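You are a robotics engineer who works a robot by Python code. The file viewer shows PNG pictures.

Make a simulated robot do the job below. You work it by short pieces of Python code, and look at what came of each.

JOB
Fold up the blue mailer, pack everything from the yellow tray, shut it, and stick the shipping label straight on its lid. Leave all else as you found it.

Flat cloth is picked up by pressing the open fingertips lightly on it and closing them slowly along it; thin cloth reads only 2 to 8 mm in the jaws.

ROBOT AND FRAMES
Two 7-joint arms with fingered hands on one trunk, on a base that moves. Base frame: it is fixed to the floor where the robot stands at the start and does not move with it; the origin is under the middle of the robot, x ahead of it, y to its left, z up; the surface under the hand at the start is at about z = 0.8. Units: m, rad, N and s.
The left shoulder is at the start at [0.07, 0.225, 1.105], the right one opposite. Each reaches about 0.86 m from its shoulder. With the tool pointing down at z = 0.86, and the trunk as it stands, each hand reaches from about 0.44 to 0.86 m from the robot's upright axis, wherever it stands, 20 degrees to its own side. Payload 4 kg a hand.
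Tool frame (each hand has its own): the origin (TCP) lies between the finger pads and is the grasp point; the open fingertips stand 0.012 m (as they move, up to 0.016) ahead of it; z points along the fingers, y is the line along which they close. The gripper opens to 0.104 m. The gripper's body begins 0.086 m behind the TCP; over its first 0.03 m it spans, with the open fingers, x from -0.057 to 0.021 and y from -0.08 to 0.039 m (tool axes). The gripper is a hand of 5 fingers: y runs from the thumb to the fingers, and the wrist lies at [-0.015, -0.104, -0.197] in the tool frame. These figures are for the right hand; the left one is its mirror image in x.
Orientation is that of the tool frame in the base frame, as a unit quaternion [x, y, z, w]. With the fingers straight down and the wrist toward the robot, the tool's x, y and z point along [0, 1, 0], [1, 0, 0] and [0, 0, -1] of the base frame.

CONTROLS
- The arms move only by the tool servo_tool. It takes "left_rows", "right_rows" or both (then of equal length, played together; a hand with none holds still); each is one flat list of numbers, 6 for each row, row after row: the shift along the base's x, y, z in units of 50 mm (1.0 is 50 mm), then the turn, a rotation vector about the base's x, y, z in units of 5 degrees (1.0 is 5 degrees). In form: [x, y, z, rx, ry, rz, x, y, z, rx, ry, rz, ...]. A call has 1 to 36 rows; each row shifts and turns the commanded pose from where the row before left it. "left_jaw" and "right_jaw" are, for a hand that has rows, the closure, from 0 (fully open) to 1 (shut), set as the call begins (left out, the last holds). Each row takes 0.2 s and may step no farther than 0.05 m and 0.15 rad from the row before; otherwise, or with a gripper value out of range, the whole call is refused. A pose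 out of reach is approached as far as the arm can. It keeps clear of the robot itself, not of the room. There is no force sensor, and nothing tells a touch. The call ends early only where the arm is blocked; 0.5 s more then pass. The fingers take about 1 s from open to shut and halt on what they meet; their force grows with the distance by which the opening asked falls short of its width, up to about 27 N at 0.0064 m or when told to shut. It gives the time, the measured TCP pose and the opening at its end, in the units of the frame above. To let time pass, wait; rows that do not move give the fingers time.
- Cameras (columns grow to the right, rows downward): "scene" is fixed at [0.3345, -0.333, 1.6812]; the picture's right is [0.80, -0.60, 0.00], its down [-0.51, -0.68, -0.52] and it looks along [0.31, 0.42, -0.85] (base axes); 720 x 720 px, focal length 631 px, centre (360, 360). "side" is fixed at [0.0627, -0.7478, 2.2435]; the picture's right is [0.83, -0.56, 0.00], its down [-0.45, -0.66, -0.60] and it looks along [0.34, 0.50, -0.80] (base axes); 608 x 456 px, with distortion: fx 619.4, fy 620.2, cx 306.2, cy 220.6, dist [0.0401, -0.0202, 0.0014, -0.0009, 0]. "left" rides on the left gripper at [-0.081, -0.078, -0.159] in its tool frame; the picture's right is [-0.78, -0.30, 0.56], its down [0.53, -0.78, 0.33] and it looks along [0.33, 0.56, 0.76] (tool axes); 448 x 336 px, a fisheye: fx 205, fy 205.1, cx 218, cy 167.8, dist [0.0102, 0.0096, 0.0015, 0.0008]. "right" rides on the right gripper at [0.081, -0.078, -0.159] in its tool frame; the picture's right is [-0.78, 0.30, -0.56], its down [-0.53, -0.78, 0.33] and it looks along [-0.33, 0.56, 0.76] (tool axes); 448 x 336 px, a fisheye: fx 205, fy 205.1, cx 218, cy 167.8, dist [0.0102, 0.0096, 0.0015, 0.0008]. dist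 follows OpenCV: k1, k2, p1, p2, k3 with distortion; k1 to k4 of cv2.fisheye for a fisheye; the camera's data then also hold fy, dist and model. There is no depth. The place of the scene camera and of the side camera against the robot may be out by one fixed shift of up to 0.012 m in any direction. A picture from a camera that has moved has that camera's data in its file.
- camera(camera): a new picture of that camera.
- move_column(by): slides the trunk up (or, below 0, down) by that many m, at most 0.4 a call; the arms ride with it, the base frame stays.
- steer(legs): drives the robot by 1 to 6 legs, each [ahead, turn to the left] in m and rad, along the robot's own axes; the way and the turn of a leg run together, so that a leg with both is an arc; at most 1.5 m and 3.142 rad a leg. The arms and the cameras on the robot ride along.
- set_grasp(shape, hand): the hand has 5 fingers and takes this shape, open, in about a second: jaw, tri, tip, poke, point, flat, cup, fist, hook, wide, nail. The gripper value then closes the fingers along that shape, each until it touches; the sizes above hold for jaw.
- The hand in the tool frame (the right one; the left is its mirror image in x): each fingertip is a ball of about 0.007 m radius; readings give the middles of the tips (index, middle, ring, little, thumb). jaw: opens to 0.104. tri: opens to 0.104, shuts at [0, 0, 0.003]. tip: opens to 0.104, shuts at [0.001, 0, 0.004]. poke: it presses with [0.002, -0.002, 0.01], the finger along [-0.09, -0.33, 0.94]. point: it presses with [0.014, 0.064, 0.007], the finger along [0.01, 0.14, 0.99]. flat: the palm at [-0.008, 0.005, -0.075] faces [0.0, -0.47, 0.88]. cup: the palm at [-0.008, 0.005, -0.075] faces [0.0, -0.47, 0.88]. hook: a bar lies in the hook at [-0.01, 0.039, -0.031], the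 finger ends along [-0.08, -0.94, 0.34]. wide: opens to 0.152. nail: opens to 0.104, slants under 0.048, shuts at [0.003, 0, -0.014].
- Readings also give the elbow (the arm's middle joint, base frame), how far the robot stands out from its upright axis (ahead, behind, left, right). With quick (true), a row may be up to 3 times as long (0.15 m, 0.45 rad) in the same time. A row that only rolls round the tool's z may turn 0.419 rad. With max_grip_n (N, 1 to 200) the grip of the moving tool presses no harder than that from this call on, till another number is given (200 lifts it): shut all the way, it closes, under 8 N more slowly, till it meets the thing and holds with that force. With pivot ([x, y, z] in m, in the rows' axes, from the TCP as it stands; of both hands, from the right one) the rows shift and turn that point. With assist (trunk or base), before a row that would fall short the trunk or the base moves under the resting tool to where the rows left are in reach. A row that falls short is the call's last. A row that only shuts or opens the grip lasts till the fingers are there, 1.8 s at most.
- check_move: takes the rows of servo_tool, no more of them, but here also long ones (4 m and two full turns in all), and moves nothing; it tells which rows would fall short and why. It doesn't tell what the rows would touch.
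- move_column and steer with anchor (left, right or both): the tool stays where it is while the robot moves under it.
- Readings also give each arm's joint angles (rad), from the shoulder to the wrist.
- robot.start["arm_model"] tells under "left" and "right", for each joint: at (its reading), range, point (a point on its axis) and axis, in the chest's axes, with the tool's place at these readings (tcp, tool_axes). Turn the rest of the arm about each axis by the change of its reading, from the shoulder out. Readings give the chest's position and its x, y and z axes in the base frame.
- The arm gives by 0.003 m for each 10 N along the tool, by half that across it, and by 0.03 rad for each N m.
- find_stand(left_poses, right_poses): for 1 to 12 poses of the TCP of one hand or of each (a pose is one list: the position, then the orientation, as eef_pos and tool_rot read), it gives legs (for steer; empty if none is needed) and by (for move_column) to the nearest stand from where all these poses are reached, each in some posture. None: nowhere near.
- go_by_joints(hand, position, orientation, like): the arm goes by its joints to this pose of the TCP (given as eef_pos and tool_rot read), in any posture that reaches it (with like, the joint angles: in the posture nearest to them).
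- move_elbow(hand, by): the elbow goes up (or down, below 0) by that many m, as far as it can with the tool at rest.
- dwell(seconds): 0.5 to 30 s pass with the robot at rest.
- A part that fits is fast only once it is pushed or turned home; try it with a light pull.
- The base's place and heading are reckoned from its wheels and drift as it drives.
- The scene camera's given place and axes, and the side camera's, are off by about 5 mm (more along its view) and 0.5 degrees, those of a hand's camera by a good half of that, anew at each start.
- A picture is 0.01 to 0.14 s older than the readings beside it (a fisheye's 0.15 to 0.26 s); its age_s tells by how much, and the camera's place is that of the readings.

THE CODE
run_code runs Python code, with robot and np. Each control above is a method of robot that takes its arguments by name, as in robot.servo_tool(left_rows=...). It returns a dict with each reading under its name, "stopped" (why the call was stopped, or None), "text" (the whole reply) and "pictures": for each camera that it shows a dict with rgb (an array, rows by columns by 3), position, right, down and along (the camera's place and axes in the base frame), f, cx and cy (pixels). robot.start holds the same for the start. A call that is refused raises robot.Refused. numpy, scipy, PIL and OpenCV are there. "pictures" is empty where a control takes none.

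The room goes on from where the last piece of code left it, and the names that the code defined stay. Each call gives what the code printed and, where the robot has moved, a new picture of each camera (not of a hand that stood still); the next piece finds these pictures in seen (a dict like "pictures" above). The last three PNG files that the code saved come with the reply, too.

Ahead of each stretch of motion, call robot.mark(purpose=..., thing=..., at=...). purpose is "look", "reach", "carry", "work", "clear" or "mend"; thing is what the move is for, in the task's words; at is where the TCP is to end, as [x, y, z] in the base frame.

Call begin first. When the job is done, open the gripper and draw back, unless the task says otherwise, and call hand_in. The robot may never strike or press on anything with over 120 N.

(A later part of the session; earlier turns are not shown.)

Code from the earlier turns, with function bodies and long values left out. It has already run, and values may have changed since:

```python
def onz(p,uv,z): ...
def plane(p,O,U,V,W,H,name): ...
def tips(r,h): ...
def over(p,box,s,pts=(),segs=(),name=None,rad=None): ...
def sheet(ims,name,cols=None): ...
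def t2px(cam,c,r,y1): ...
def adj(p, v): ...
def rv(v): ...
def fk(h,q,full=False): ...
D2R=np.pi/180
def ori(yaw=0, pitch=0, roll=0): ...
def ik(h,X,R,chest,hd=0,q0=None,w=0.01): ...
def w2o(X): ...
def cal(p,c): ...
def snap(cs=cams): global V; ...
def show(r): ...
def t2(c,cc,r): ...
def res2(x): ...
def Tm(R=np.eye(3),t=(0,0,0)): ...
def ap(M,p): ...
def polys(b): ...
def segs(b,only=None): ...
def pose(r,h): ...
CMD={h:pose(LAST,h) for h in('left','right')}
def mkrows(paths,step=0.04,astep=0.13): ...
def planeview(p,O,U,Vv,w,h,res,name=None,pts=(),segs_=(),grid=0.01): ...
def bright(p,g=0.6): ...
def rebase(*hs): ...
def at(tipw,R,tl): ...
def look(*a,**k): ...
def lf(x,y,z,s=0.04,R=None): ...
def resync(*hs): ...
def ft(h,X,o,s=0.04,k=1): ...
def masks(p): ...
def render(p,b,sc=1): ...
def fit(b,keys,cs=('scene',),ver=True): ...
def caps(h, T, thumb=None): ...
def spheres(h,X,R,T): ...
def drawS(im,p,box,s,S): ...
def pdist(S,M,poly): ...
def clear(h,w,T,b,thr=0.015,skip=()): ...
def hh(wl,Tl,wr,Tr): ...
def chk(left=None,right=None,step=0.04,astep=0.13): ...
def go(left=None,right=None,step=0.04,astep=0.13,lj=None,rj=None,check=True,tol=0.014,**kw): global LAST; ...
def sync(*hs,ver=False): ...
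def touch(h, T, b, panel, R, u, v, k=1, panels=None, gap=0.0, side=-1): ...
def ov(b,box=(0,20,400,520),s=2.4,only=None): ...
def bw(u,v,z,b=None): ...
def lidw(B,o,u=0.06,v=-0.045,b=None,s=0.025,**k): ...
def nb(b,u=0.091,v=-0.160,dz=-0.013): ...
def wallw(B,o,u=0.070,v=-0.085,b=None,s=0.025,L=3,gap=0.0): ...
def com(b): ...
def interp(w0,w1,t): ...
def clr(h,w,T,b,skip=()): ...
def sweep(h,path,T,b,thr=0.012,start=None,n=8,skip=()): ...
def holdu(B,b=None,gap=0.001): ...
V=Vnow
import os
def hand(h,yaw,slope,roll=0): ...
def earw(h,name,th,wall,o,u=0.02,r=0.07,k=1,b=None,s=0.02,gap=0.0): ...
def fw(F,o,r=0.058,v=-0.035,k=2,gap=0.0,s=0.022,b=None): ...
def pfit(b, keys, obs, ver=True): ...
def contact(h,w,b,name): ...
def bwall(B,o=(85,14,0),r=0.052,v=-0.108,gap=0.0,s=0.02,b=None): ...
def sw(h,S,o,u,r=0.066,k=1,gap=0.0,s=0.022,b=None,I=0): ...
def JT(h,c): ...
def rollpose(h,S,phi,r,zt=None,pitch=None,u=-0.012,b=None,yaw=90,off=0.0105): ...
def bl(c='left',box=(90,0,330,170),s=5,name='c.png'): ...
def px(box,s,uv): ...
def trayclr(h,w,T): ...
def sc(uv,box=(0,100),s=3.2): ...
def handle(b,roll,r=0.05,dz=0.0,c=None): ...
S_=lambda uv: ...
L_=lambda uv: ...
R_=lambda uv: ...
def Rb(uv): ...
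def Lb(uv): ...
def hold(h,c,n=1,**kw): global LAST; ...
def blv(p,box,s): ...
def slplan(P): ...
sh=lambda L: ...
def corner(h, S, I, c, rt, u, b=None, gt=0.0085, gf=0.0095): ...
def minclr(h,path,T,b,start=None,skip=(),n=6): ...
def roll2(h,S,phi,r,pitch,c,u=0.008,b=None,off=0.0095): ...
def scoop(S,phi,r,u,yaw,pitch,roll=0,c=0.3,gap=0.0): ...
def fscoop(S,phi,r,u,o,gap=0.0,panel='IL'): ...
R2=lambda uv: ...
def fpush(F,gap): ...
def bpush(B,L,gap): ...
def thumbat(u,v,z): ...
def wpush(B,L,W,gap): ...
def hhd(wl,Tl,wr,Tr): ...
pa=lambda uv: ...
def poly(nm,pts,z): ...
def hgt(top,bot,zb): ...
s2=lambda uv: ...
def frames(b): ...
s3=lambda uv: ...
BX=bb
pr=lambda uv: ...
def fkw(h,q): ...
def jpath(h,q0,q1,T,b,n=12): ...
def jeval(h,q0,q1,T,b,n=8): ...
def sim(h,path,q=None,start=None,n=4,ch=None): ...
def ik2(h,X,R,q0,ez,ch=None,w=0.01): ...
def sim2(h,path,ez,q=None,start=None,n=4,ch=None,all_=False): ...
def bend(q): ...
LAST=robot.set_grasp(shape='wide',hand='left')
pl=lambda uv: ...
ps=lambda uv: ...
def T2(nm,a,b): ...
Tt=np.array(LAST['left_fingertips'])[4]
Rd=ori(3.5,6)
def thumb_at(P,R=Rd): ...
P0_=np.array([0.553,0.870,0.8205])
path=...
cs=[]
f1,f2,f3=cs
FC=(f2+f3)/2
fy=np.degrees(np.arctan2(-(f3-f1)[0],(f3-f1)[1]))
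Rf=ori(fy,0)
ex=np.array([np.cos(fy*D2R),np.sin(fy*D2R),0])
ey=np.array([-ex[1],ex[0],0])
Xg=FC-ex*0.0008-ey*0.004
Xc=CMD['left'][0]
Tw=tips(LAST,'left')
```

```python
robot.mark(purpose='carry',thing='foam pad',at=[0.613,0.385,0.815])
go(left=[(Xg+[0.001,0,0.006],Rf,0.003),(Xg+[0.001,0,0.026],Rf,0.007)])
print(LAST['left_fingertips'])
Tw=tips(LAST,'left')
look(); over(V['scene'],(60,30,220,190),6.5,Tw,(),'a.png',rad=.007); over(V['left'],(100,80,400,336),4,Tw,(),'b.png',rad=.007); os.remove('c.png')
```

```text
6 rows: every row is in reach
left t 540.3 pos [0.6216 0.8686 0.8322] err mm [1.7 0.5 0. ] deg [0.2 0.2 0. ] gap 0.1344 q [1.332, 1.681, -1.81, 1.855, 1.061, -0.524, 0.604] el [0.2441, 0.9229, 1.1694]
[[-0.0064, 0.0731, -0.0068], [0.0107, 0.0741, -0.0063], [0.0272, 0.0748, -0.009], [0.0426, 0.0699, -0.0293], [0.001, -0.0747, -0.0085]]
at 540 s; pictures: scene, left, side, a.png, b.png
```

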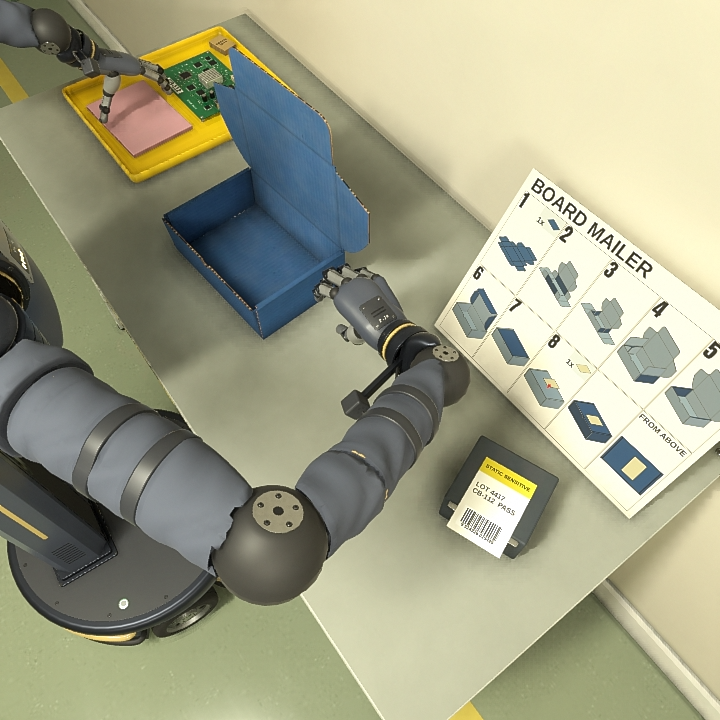

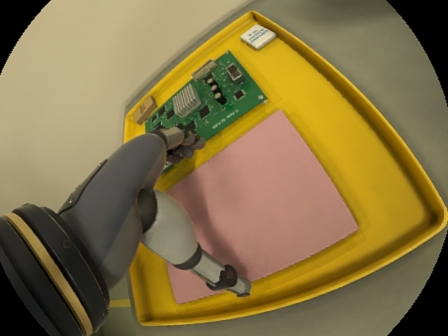

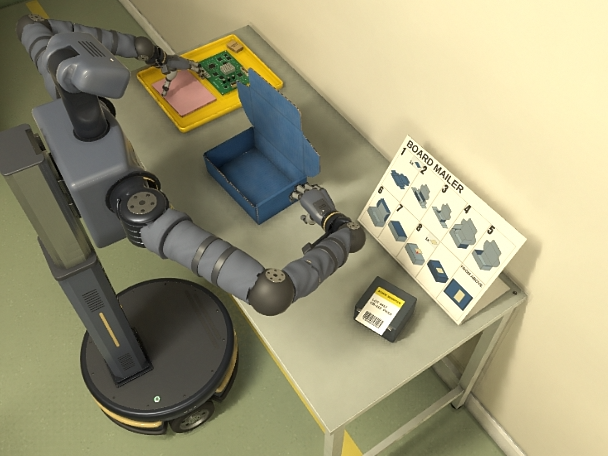

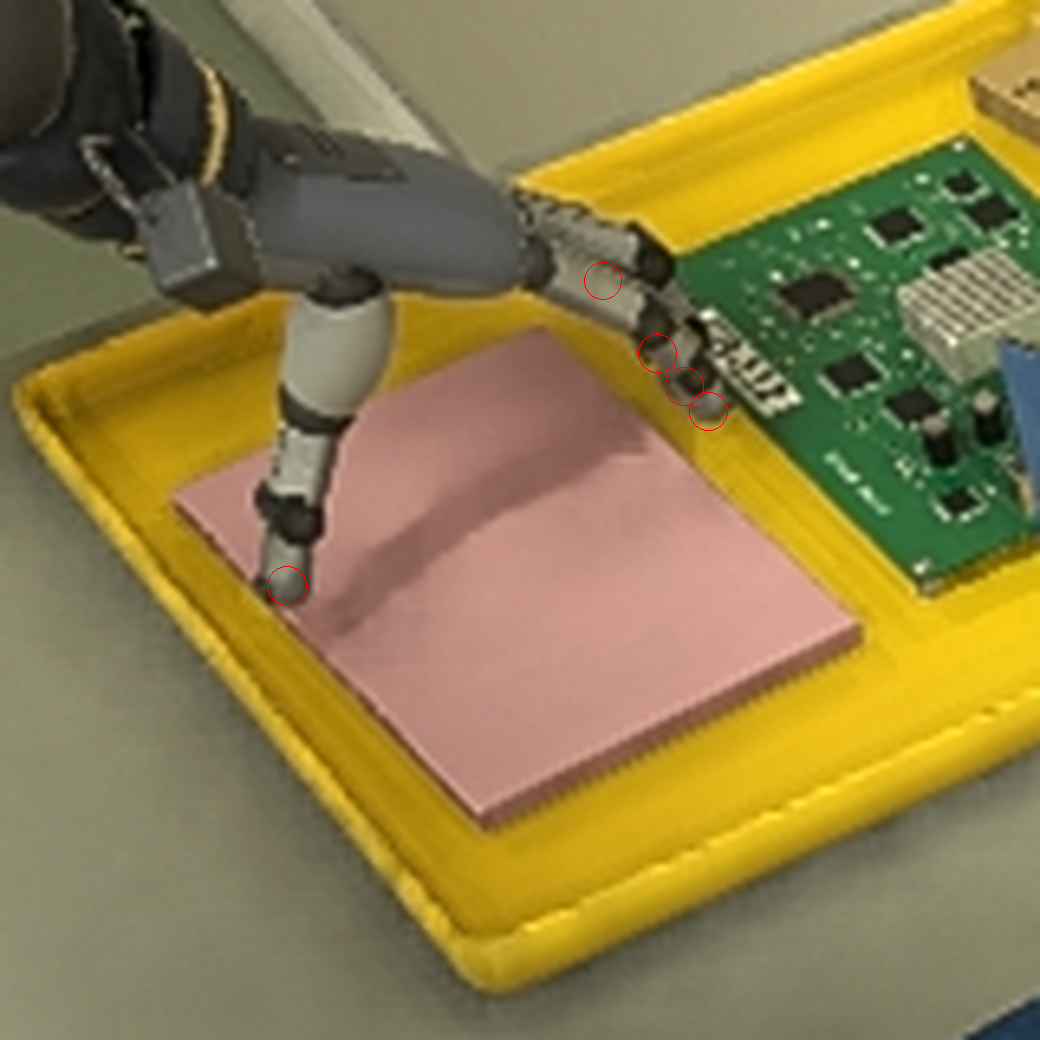

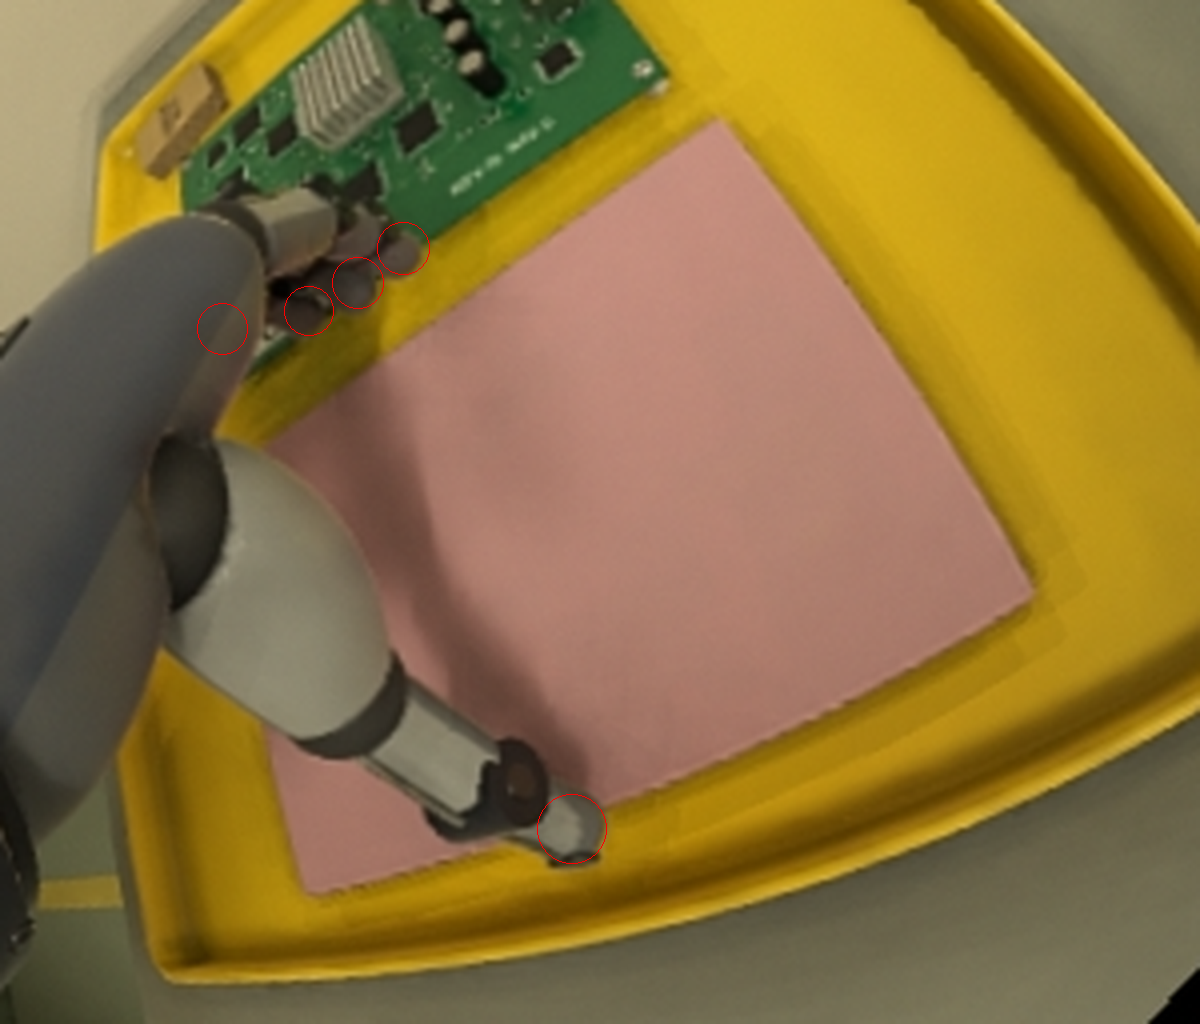

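```python
cs=[onz(V['left'],pl(a),0.8136) for a in ((1035,595),(718,118),(308,895))]; print(np.round(cs,4))
f1,f2,f3=cs; FC=(f2+f3)/2; fy=np.degrees(np.arctan2(-(f3-f1)[0],(f3-f1)[1])); print(FC,fy)
Rf=ori(fy,0.8,-2.5); ex=np.array([np.cos(fy*D2R),np.sin(fy*D2R),0]); ey=np.array([-ex[1],ex[0],0])
Xg=FC-ex*0.0015-ey*0.003; Xg[2]=0.8054
robot.mark(purpose='reach',thing='foam pad',at=[float(x) for x in Xg])
go(left=[(Xg+[0,0,0.016],Rf,0.006),(Xg+[0,0,0.006],Rf,0.005),(Xg,Rf,0.003)],lj=0.04)
Tw=tips(LAST,'left'); print(np.round((Tw-FC)@np.array([ex,ey,[0,0,1]]).T,4))
hold('left',0.115,1,max_grip_n=9)
Tw=tips(LAST,'left'); print(np.round((Tw-FC)@np.array([ex,ey,[0,0,1]]).T,4))
hold('left',0.17,4,max_grip_n=9)
Tw=tips(LAST,'left'); print(np.round((Tw-FC)@np.array([ex,ey,[0,0,1]]).T,4))
look(); over(V['scene'],(60,30,220,190),6.5,Tw,(),'a.png',rad=.007); over(V['left'],(100,80,400,336),4,Tw,(),'b.png',rad=.007); os.remove('c.png')
```

```text
[[0.5566 0.7691 0.8136]
 [0.6954 0.7801 0.8136]
 [0.5419 0.9678 0.8136]]
[0.6186 0.8739 0.8136] 4.21545423511039
6 rows: every row is in reach
left t 542.0 pos [0.6166 0.8707 0.8034] err mm [-0.8 -0.1 -2. ] deg [-0.1  0.3  0.1] gap 0.1481 q [1.281, 1.655, -1.862, 1.796, 1.059, -0.384, 0.625] el [0.2502, 0.9234, 1.1682]
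[[ 0.0778 -0.0078  0.0024]
 [ 0.0774  0.0082 -0.0006]
 [ 0.0773  0.0246  0.0034]
 [ 0.072   0.0431  0.0234]
 [-0.0826 -0.0022  0.0026]]
t 543.1 None [0.6182, 0.8707, 0.8046] 0.1387 [[-0.006, 0.0736, -0.0061], [0.011, 0.0746, -0.0053], [0.0278, 0.0742, -0.0092], [0.0427, 0.0675, -0.0274], [0.0001, -0.0772, -0.0085]]
[[ 0.0729 -0.0089 -0.0018]
 [ 0.0739  0.008  -0.0033]
 [ 0.0734  0.025  -0.0001]
 [ 0.0665  0.0406  0.0174]
 [-0.078  -0.0028 -0.0014]]
t 544.4 None [0.6161, 0.8714, 0.8046] 0.1352 [[-0.0063, 0.0764, -0.0086], [0.0104, 0.0756, -0.0068], [0.0283, 0.0751, -0.0104], [0.0437, 0.0676, -0.0252], [-0.001, -0.0747, -0.0076]]
[[ 0.0736 -0.0084  0.0003]
 [ 0.0729  0.0082 -0.0023]
 [ 0.0724  0.0263  0.0006]
 [ 0.0648  0.0423  0.0146]
 [-0.0775 -0.0029 -0.0018]]
at 544 s; pictures: scene, left, side, a.png, b.png
```

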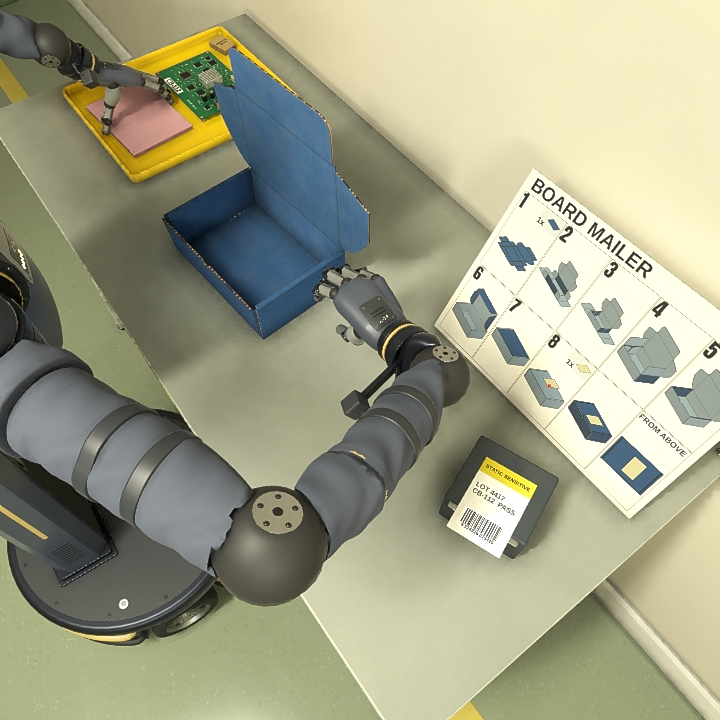

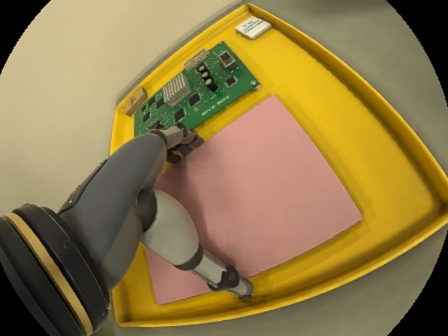

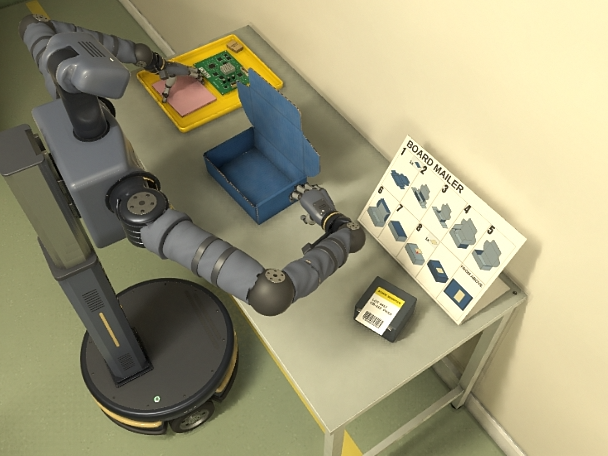

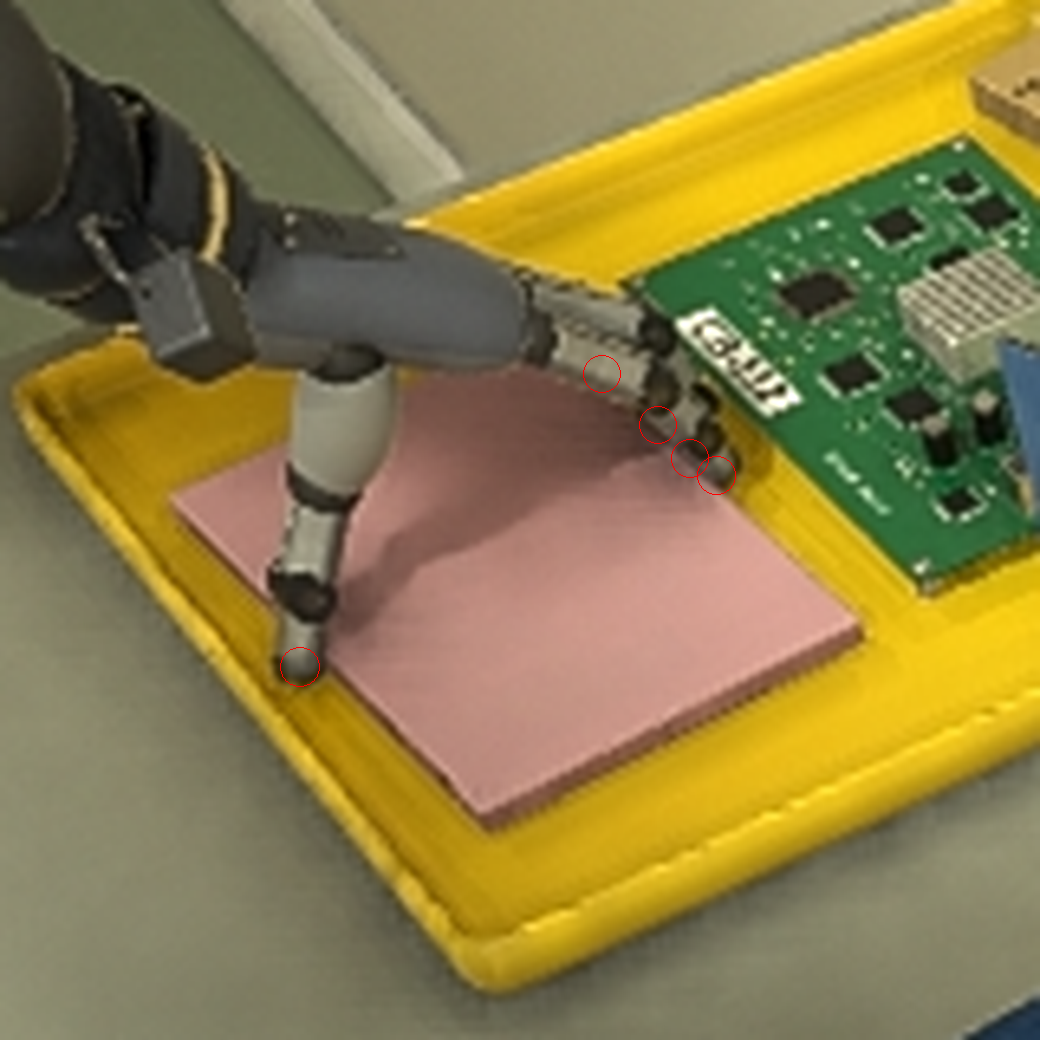

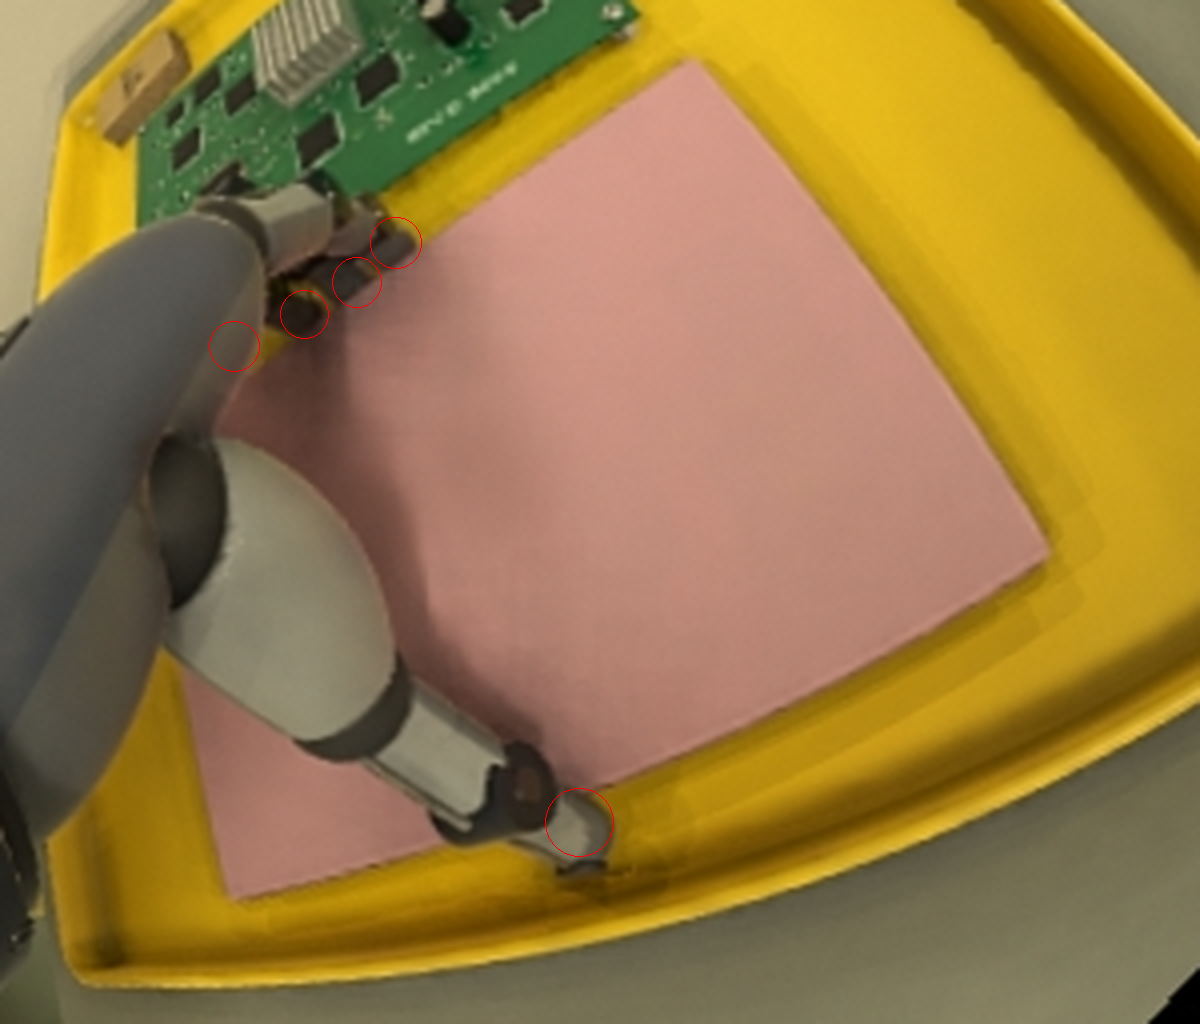

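```python
robot.mark(purpose='carry',thing='foam pad',at=[0.613,0.385,0.815])
go(left=[(Xg+[0.0,0,0.006],Rf,0.003),(Xg+[0.0,0,0.024],Rf,0.007)])
print(LAST['left_fingertips'])
Tw=tips(LAST,'left')
look(); over(V['scene'],(60,30,220,190),6.5,Tw,(),'a.png',rad=.007); over(V['left'],(100,80,400,336),4,Tw,(),'b.png',rad=.007); os.remove('c.png')
```

```text
5 rows: every row is in reach
left t 545.7 pos [0.6174 0.8708 0.8304] err mm [ 0. -0.  1.] deg [ 0.1  0.2 -0.1] gap 0.136 q [1.309, 1.702, -1.801, 1.841, 1.154, -0.464, 0.531] el [0.2354, 0.9235, 1.1697]
[[-0.0055, 0.0748, -0.0082], [0.0112, 0.0749, -0.0075], [0.0267, 0.0737, -0.0089], [0.0437, 0.0676, -0.0252], [-0.0001, -0.0758, -0.0075]]
at 546 s; pictures: scene, left, side, a.png, b.png
```

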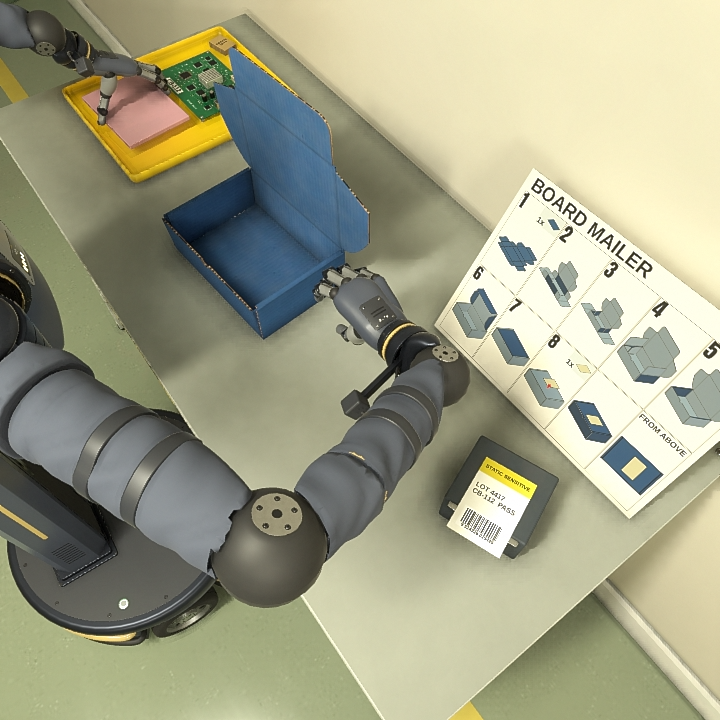

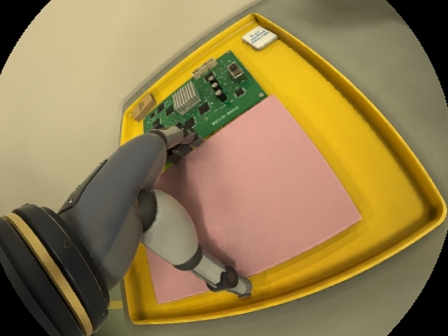

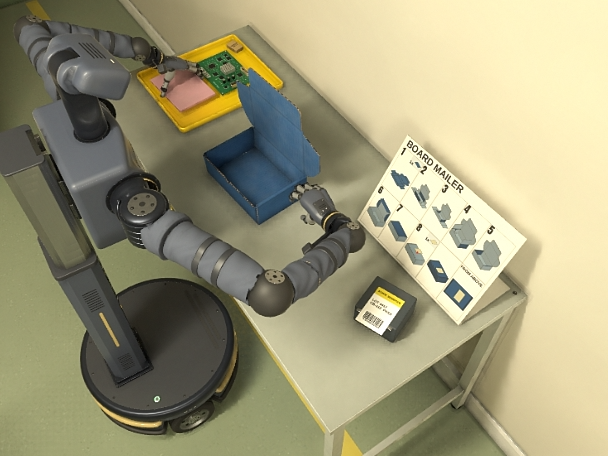

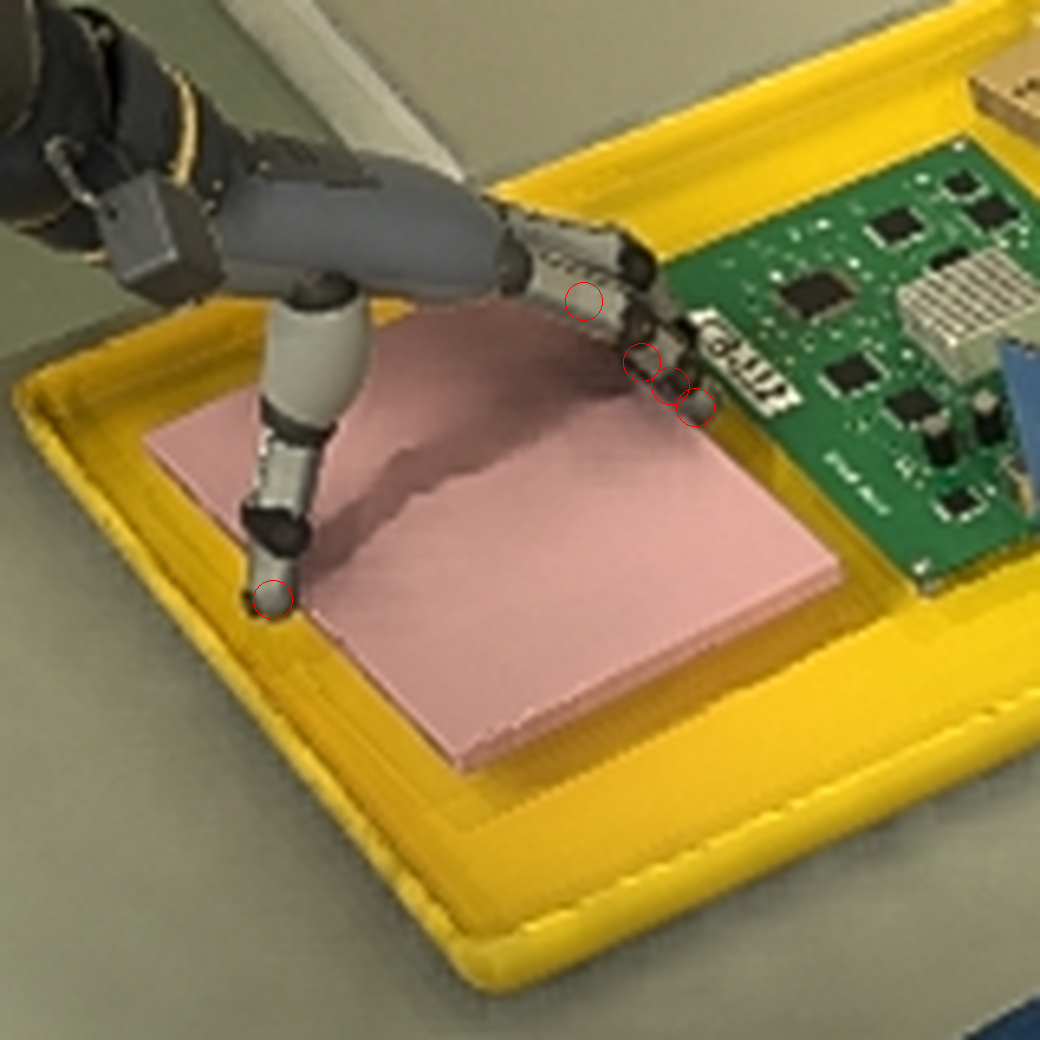

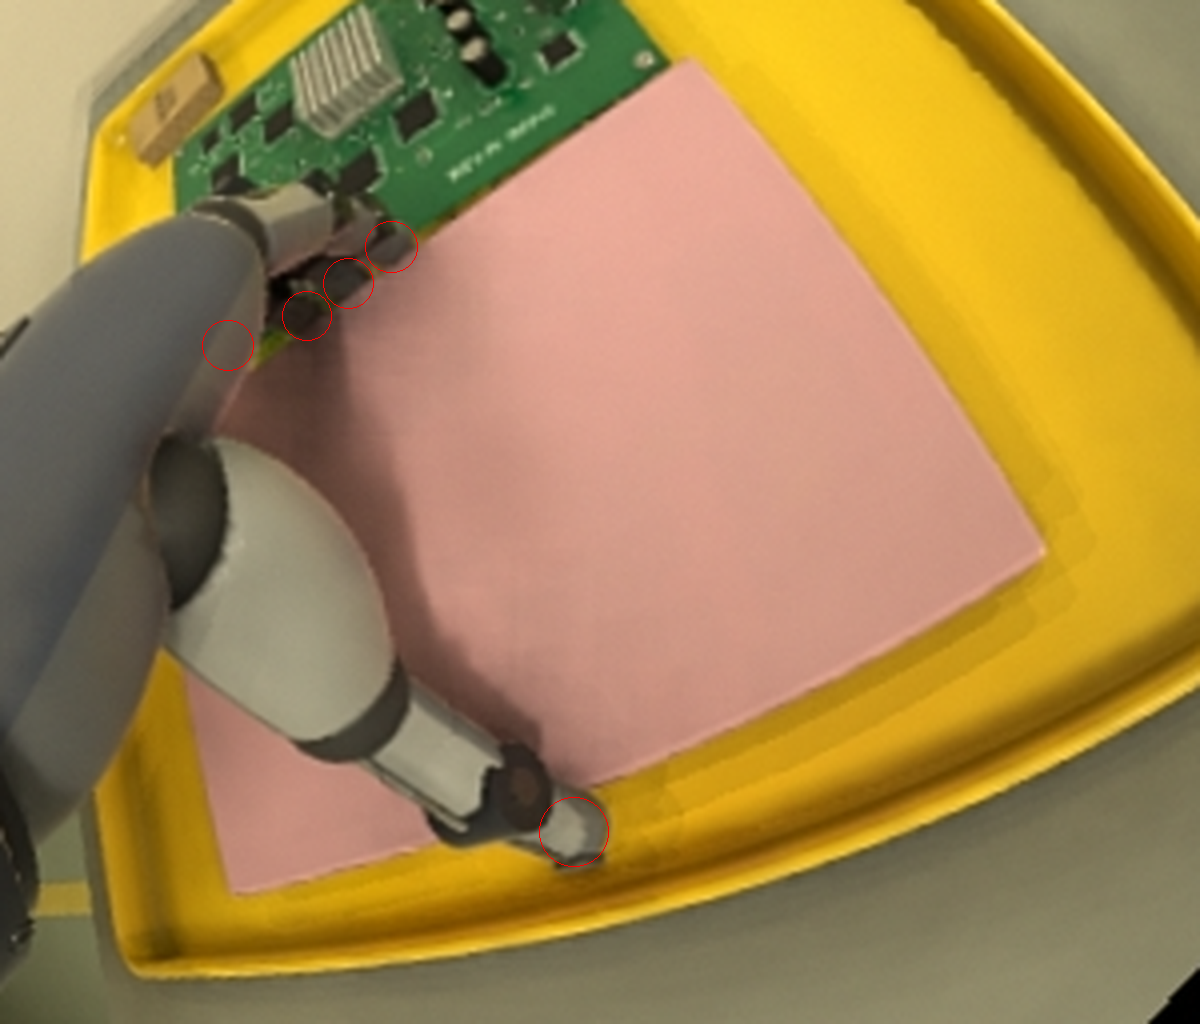

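```python
ov(BX,(140,130,390,360),4.2); bl('right',(100,100,240,260),7,'c.png')
```

```text
at 546 s; pictures: a.png, b.png, c.png
```

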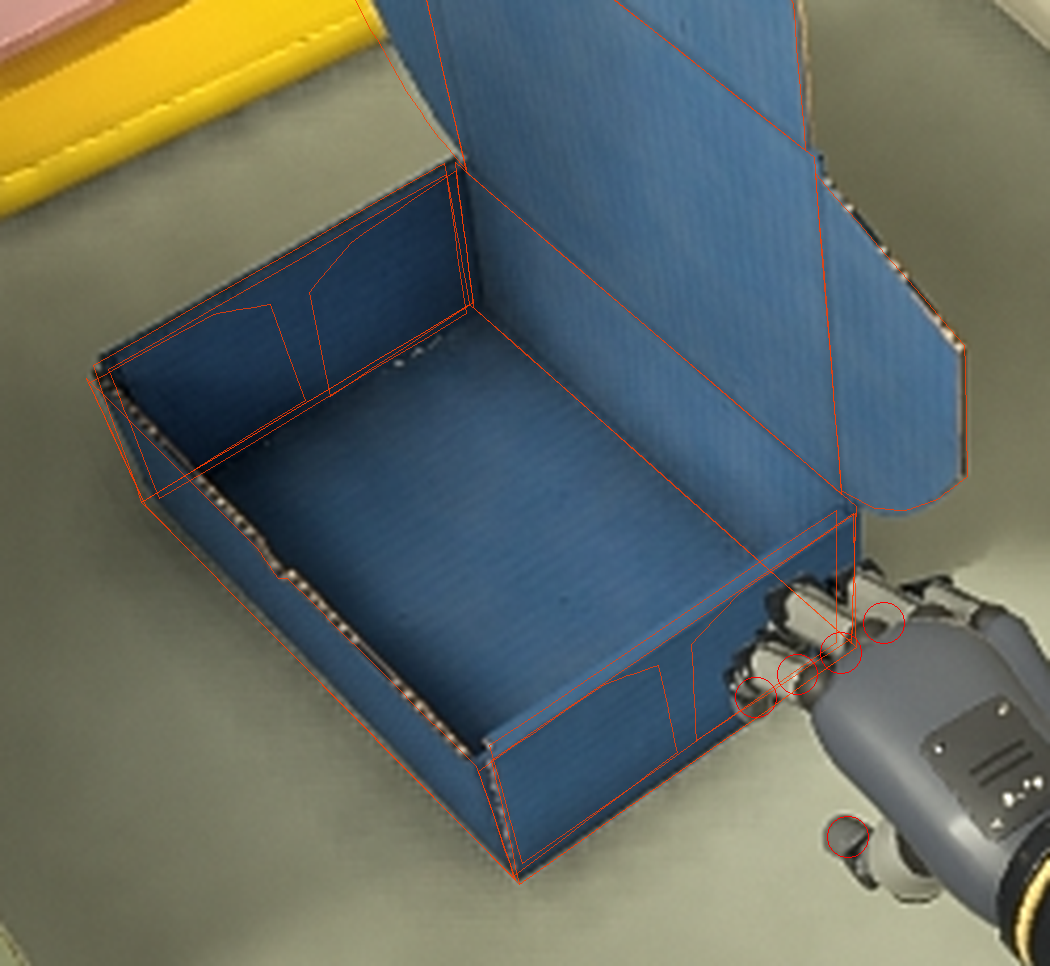

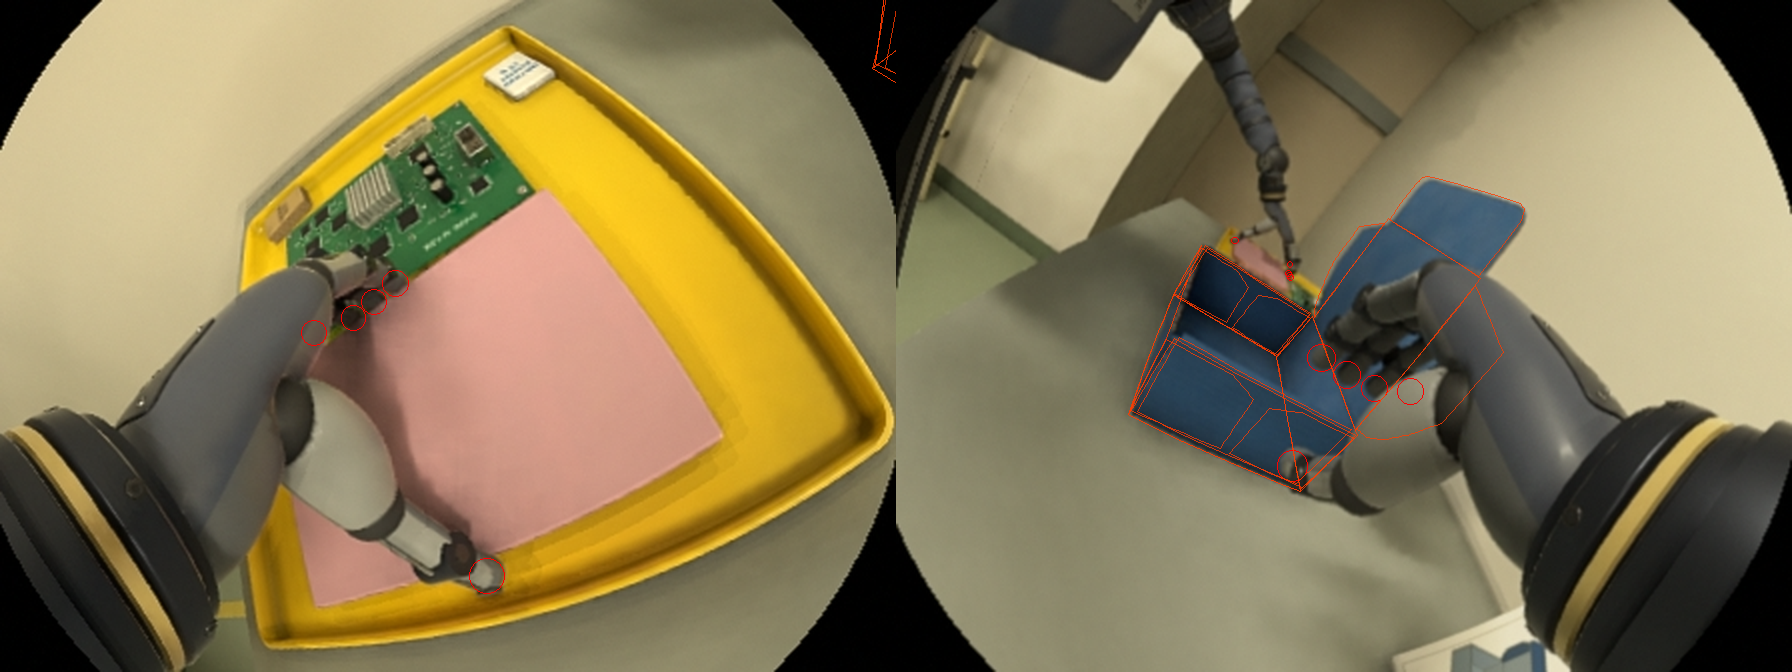

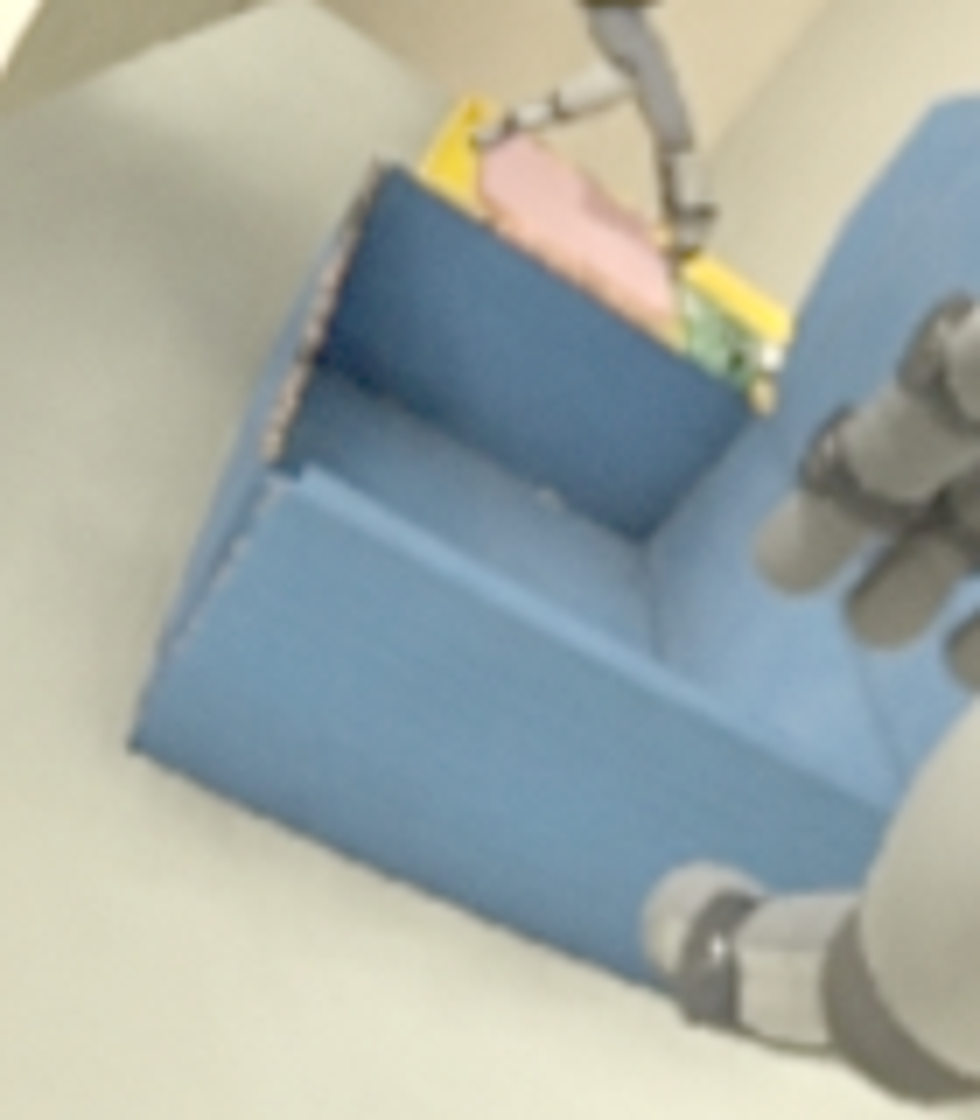

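```python
s4=lambda uv:px((140,130),4.2,uv); pr=lambda uv:px((100,100),7,uv)
obs=[('scene','F',(-0.082,0.1315),s4((100,372))),('scene','F',(-0.082,-0.1315),s4((474,760))),('scene','floor',(-0.0905,-0.1355),s4((517,881))),('scene','floor',(-0.0905,0.1355),s4((147,502))),('scene','SR',(0.0896,-0.086),s4((855,508))),('scene','floor',(0.088,0.127),s4((480,312))),('scene','SL',(0.0896,0.086),s4((458,158))),
('scene','WR',(0.143,-0.075),s4((962,347))),('scene','WL',(0.143,0.075),(215.5,84.5)),('scene','B',(0.0833,-0.123),s4((838,495))),('scene','B',(0.0833,0.123),s4((470,172))),
('right','floor',(-0.0905,-0.1355),pr((130,745))),('right','F',(-0.082,-0.1315),pr((272,458))),('right','F',(-0.082,0.1315),pr((382,163))),('right','floor',(0.088,0.127),pr((648,542)))]
BX=pfit(BX,['x','y','yaw','F','B','L'],obs)
TW=np.array(LAST['left_fingertips'])
Rb_=ori(BX['yaw'],0.8,-2.5); Xb=bw(-0.001,-0.003,0.8045)
path=[(np.array([0.605,0.85,0.875]),Rf,0.03),(np.array([0.585,0.76,0.905]),Rf,0.035),(np.array([0.578,0.60,0.912]),Rf,0.04),(np.array([0.590,0.46,0.912]),Rb_,0.04),(bw(-0.006,0.0,0.908),Rb_,0.03),(bw(-0.002,-0.003,0.895),Rb_,0.012)]
sweep('left',path,TW,BX,thr=0.02); sweep('left',[(Xb,Rb_)],TW,BX,thr=0.012,start=path[-1])
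chest=np.array(LAST['chest position']); sim('left',path+[(Xb,Rb_)]); chk(left=path+[(Xb,Rb_,0.04)])
```

```text
{'x': 0.6157, 'y': 0.3851, 'yaw': 5.1399, 'F': 87.1873, 'B': 89.298, 'L': 1.65} [-0.9 -1.   0.6  0.1  0.   0.4 -0.2 -2.2  0.1  0.8  1.7 -0.4 -0.7 -0.5  1.3 -0.2 -3.3 -3.6  0.2  0.7  0.4 -0.1 -2.2  0.4 -1.8  2.3  0.2  0.5 -1.   2.5]
l 0 [0.605 0.85  0.875] 
l 1 [0.585 0.76  0.905] 
l 2 [0.578 0.6   0.912] 
l 3 [0.59  0.46  0.912] 
l 4 [0.61  0.385 0.908] L:f1 13i@1.0
l 5 [0.614 0.382 0.895] F:th 15i@1.0 | B:f1 17i@1.0 | L:f1 9i@1.0
l 0 [0.615 0.382 0.804] floor:th -0i@1.0 | F:th 3i@1.0 | B:f1 7i@1.0 | L:f1 9i@0.1 | table:th 3@1.0
[0.605 0.85  0.875] [ 1.36  1.79 -1.71  1.99  1.17 -0.61  0.54] 0.0 el [0.21 0.92 1.18]
[0.585 0.76  0.905] [ 1.41  1.78 -1.68  2.29  0.93 -0.83  0.9 ] 0.0 el [0.21 0.92 1.17]
[0.578 0.6   0.912] [ 1.45  1.31 -1.71  2.49  0.72 -1.28  1.47] 5.7 el [0.36 0.9  1.15]
[0.59  0.46  0.912] [ 1.43  0.71 -1.68  2.4   0.71 -1.65  1.84] 4.4 el [0.51 0.78 1.13]
[0.61  0.385 0.908] [ 1.42  0.44 -1.66  2.2   0.74 -1.7   1.88] 0.0 el [0.55 0.7  1.12]
[0.614 0.382 0.895] [ 1.4   0.44 -1.68  2.17  0.7  -1.67  1.88] 0.0 el [0.55 0.7  1.11]
[0.615 0.382 0.804] [ 1.26  0.42 -1.83  2.05  0.49 -1.55  1.93] 0.0 el [0.54 0.7  1.07]
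22 rows: every row is in reach
at 546 s; pictures: scene, side
```

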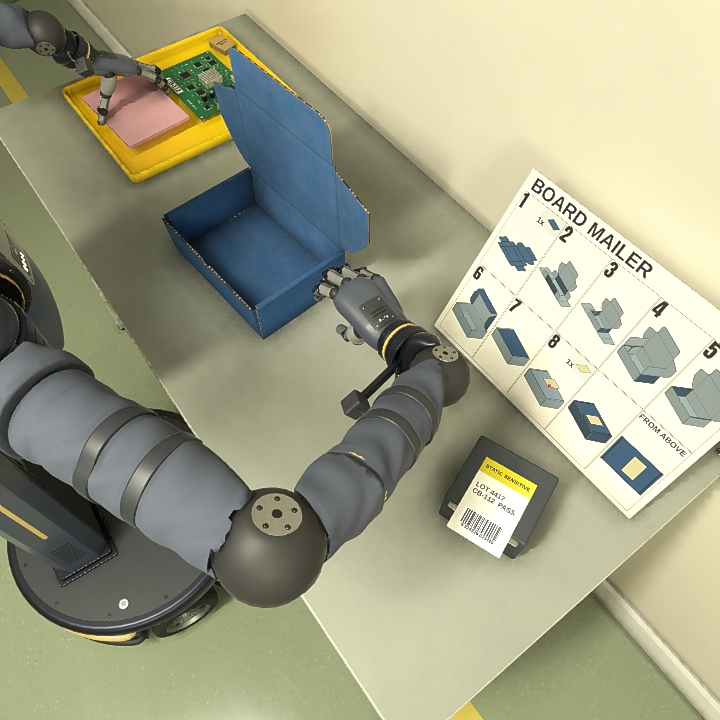

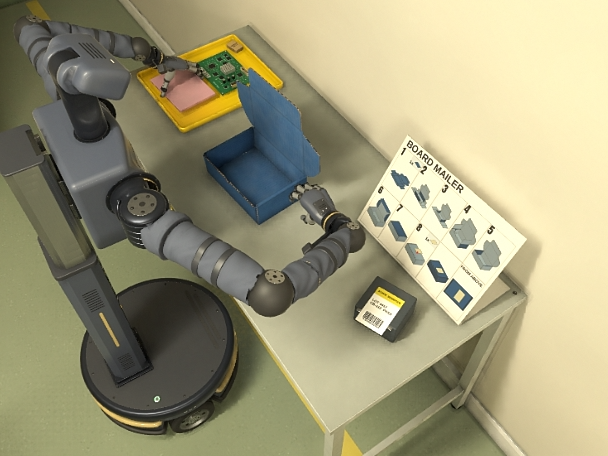

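```python
Rm=ori(BX['yaw'],-2.5,-2.5)
path=[(np.array([0.607,0.85,0.872]),Rf,0.025),(np.array([0.590,0.76,0.905]),Rf,0.035),(np.array([0.583,0.60,0.912]),Rm,0.04),(np.array([0.596,0.46,0.912]),Rm,0.035),(bw(-0.005,0.0,0.908),Rb_,0.025),(bw(-0.002,-0.003,0.897),Rb_,0.01)]
print(minclr('left',path,TW,BX)); sim('left',path)
go(left=path)
print(LAST['left_fingertips'])
look(BX); ov(BX,(120,90,390,360),3.8); os.remove('c.png')
```

```text
(0.0029, 'tray', 'th', 0)
[0.607 0.85  0.872] [ 1.35  1.78 -1.72  1.98  1.16 -0.6   0.55] 0.0 el [0.21 0.92 1.17]
[0.59  0.76  0.905] [ 1.41  1.76 -1.68  2.28  0.94 -0.83  0.9 ] 0.0 el [0.22 0.92 1.17]
[0.583 0.6   0.912] [ 1.43  1.29 -1.66  2.48  0.77 -1.31  1.46] 0.0 el [0.37 0.9  1.15]
[0.596 0.46  0.912] [ 1.42  0.72 -1.63  2.35  0.78 -1.62  1.78] 0.0 el [0.51 0.79 1.13]
[0.611 0.385 0.908] [ 1.41  0.45 -1.64  2.19  0.73 -1.71  1.87] 0.0 el [0.55 0.7  1.12]
[0.614 0.382 0.897] [ 1.39  0.44 -1.66  2.17  0.7  -1.69  1.87] 0.0 el [0.55 0.7  1.11]
21 rows: every row is in reach
left t 550.4 pos [0.6146 0.3805 0.8971] err mm [ 0.7 -1.4  0.1] deg [0.1 0.  0. ] gap 0.1358 q [1.377, 0.44, -1.676, 2.161, 0.681, -1.677, 1.874] el [0.5522, 0.7036, 1.1138]
[[-0.0062, 0.0748, -0.0073], [0.0109, 0.0749, -0.0064], [0.0273, 0.0735, -0.007], [0.0437, 0.0676, -0.0252], [-0.001, -0.0752, -0.0075]]
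at 550 s; pictures: scene, left, side, a.png, b.png
```

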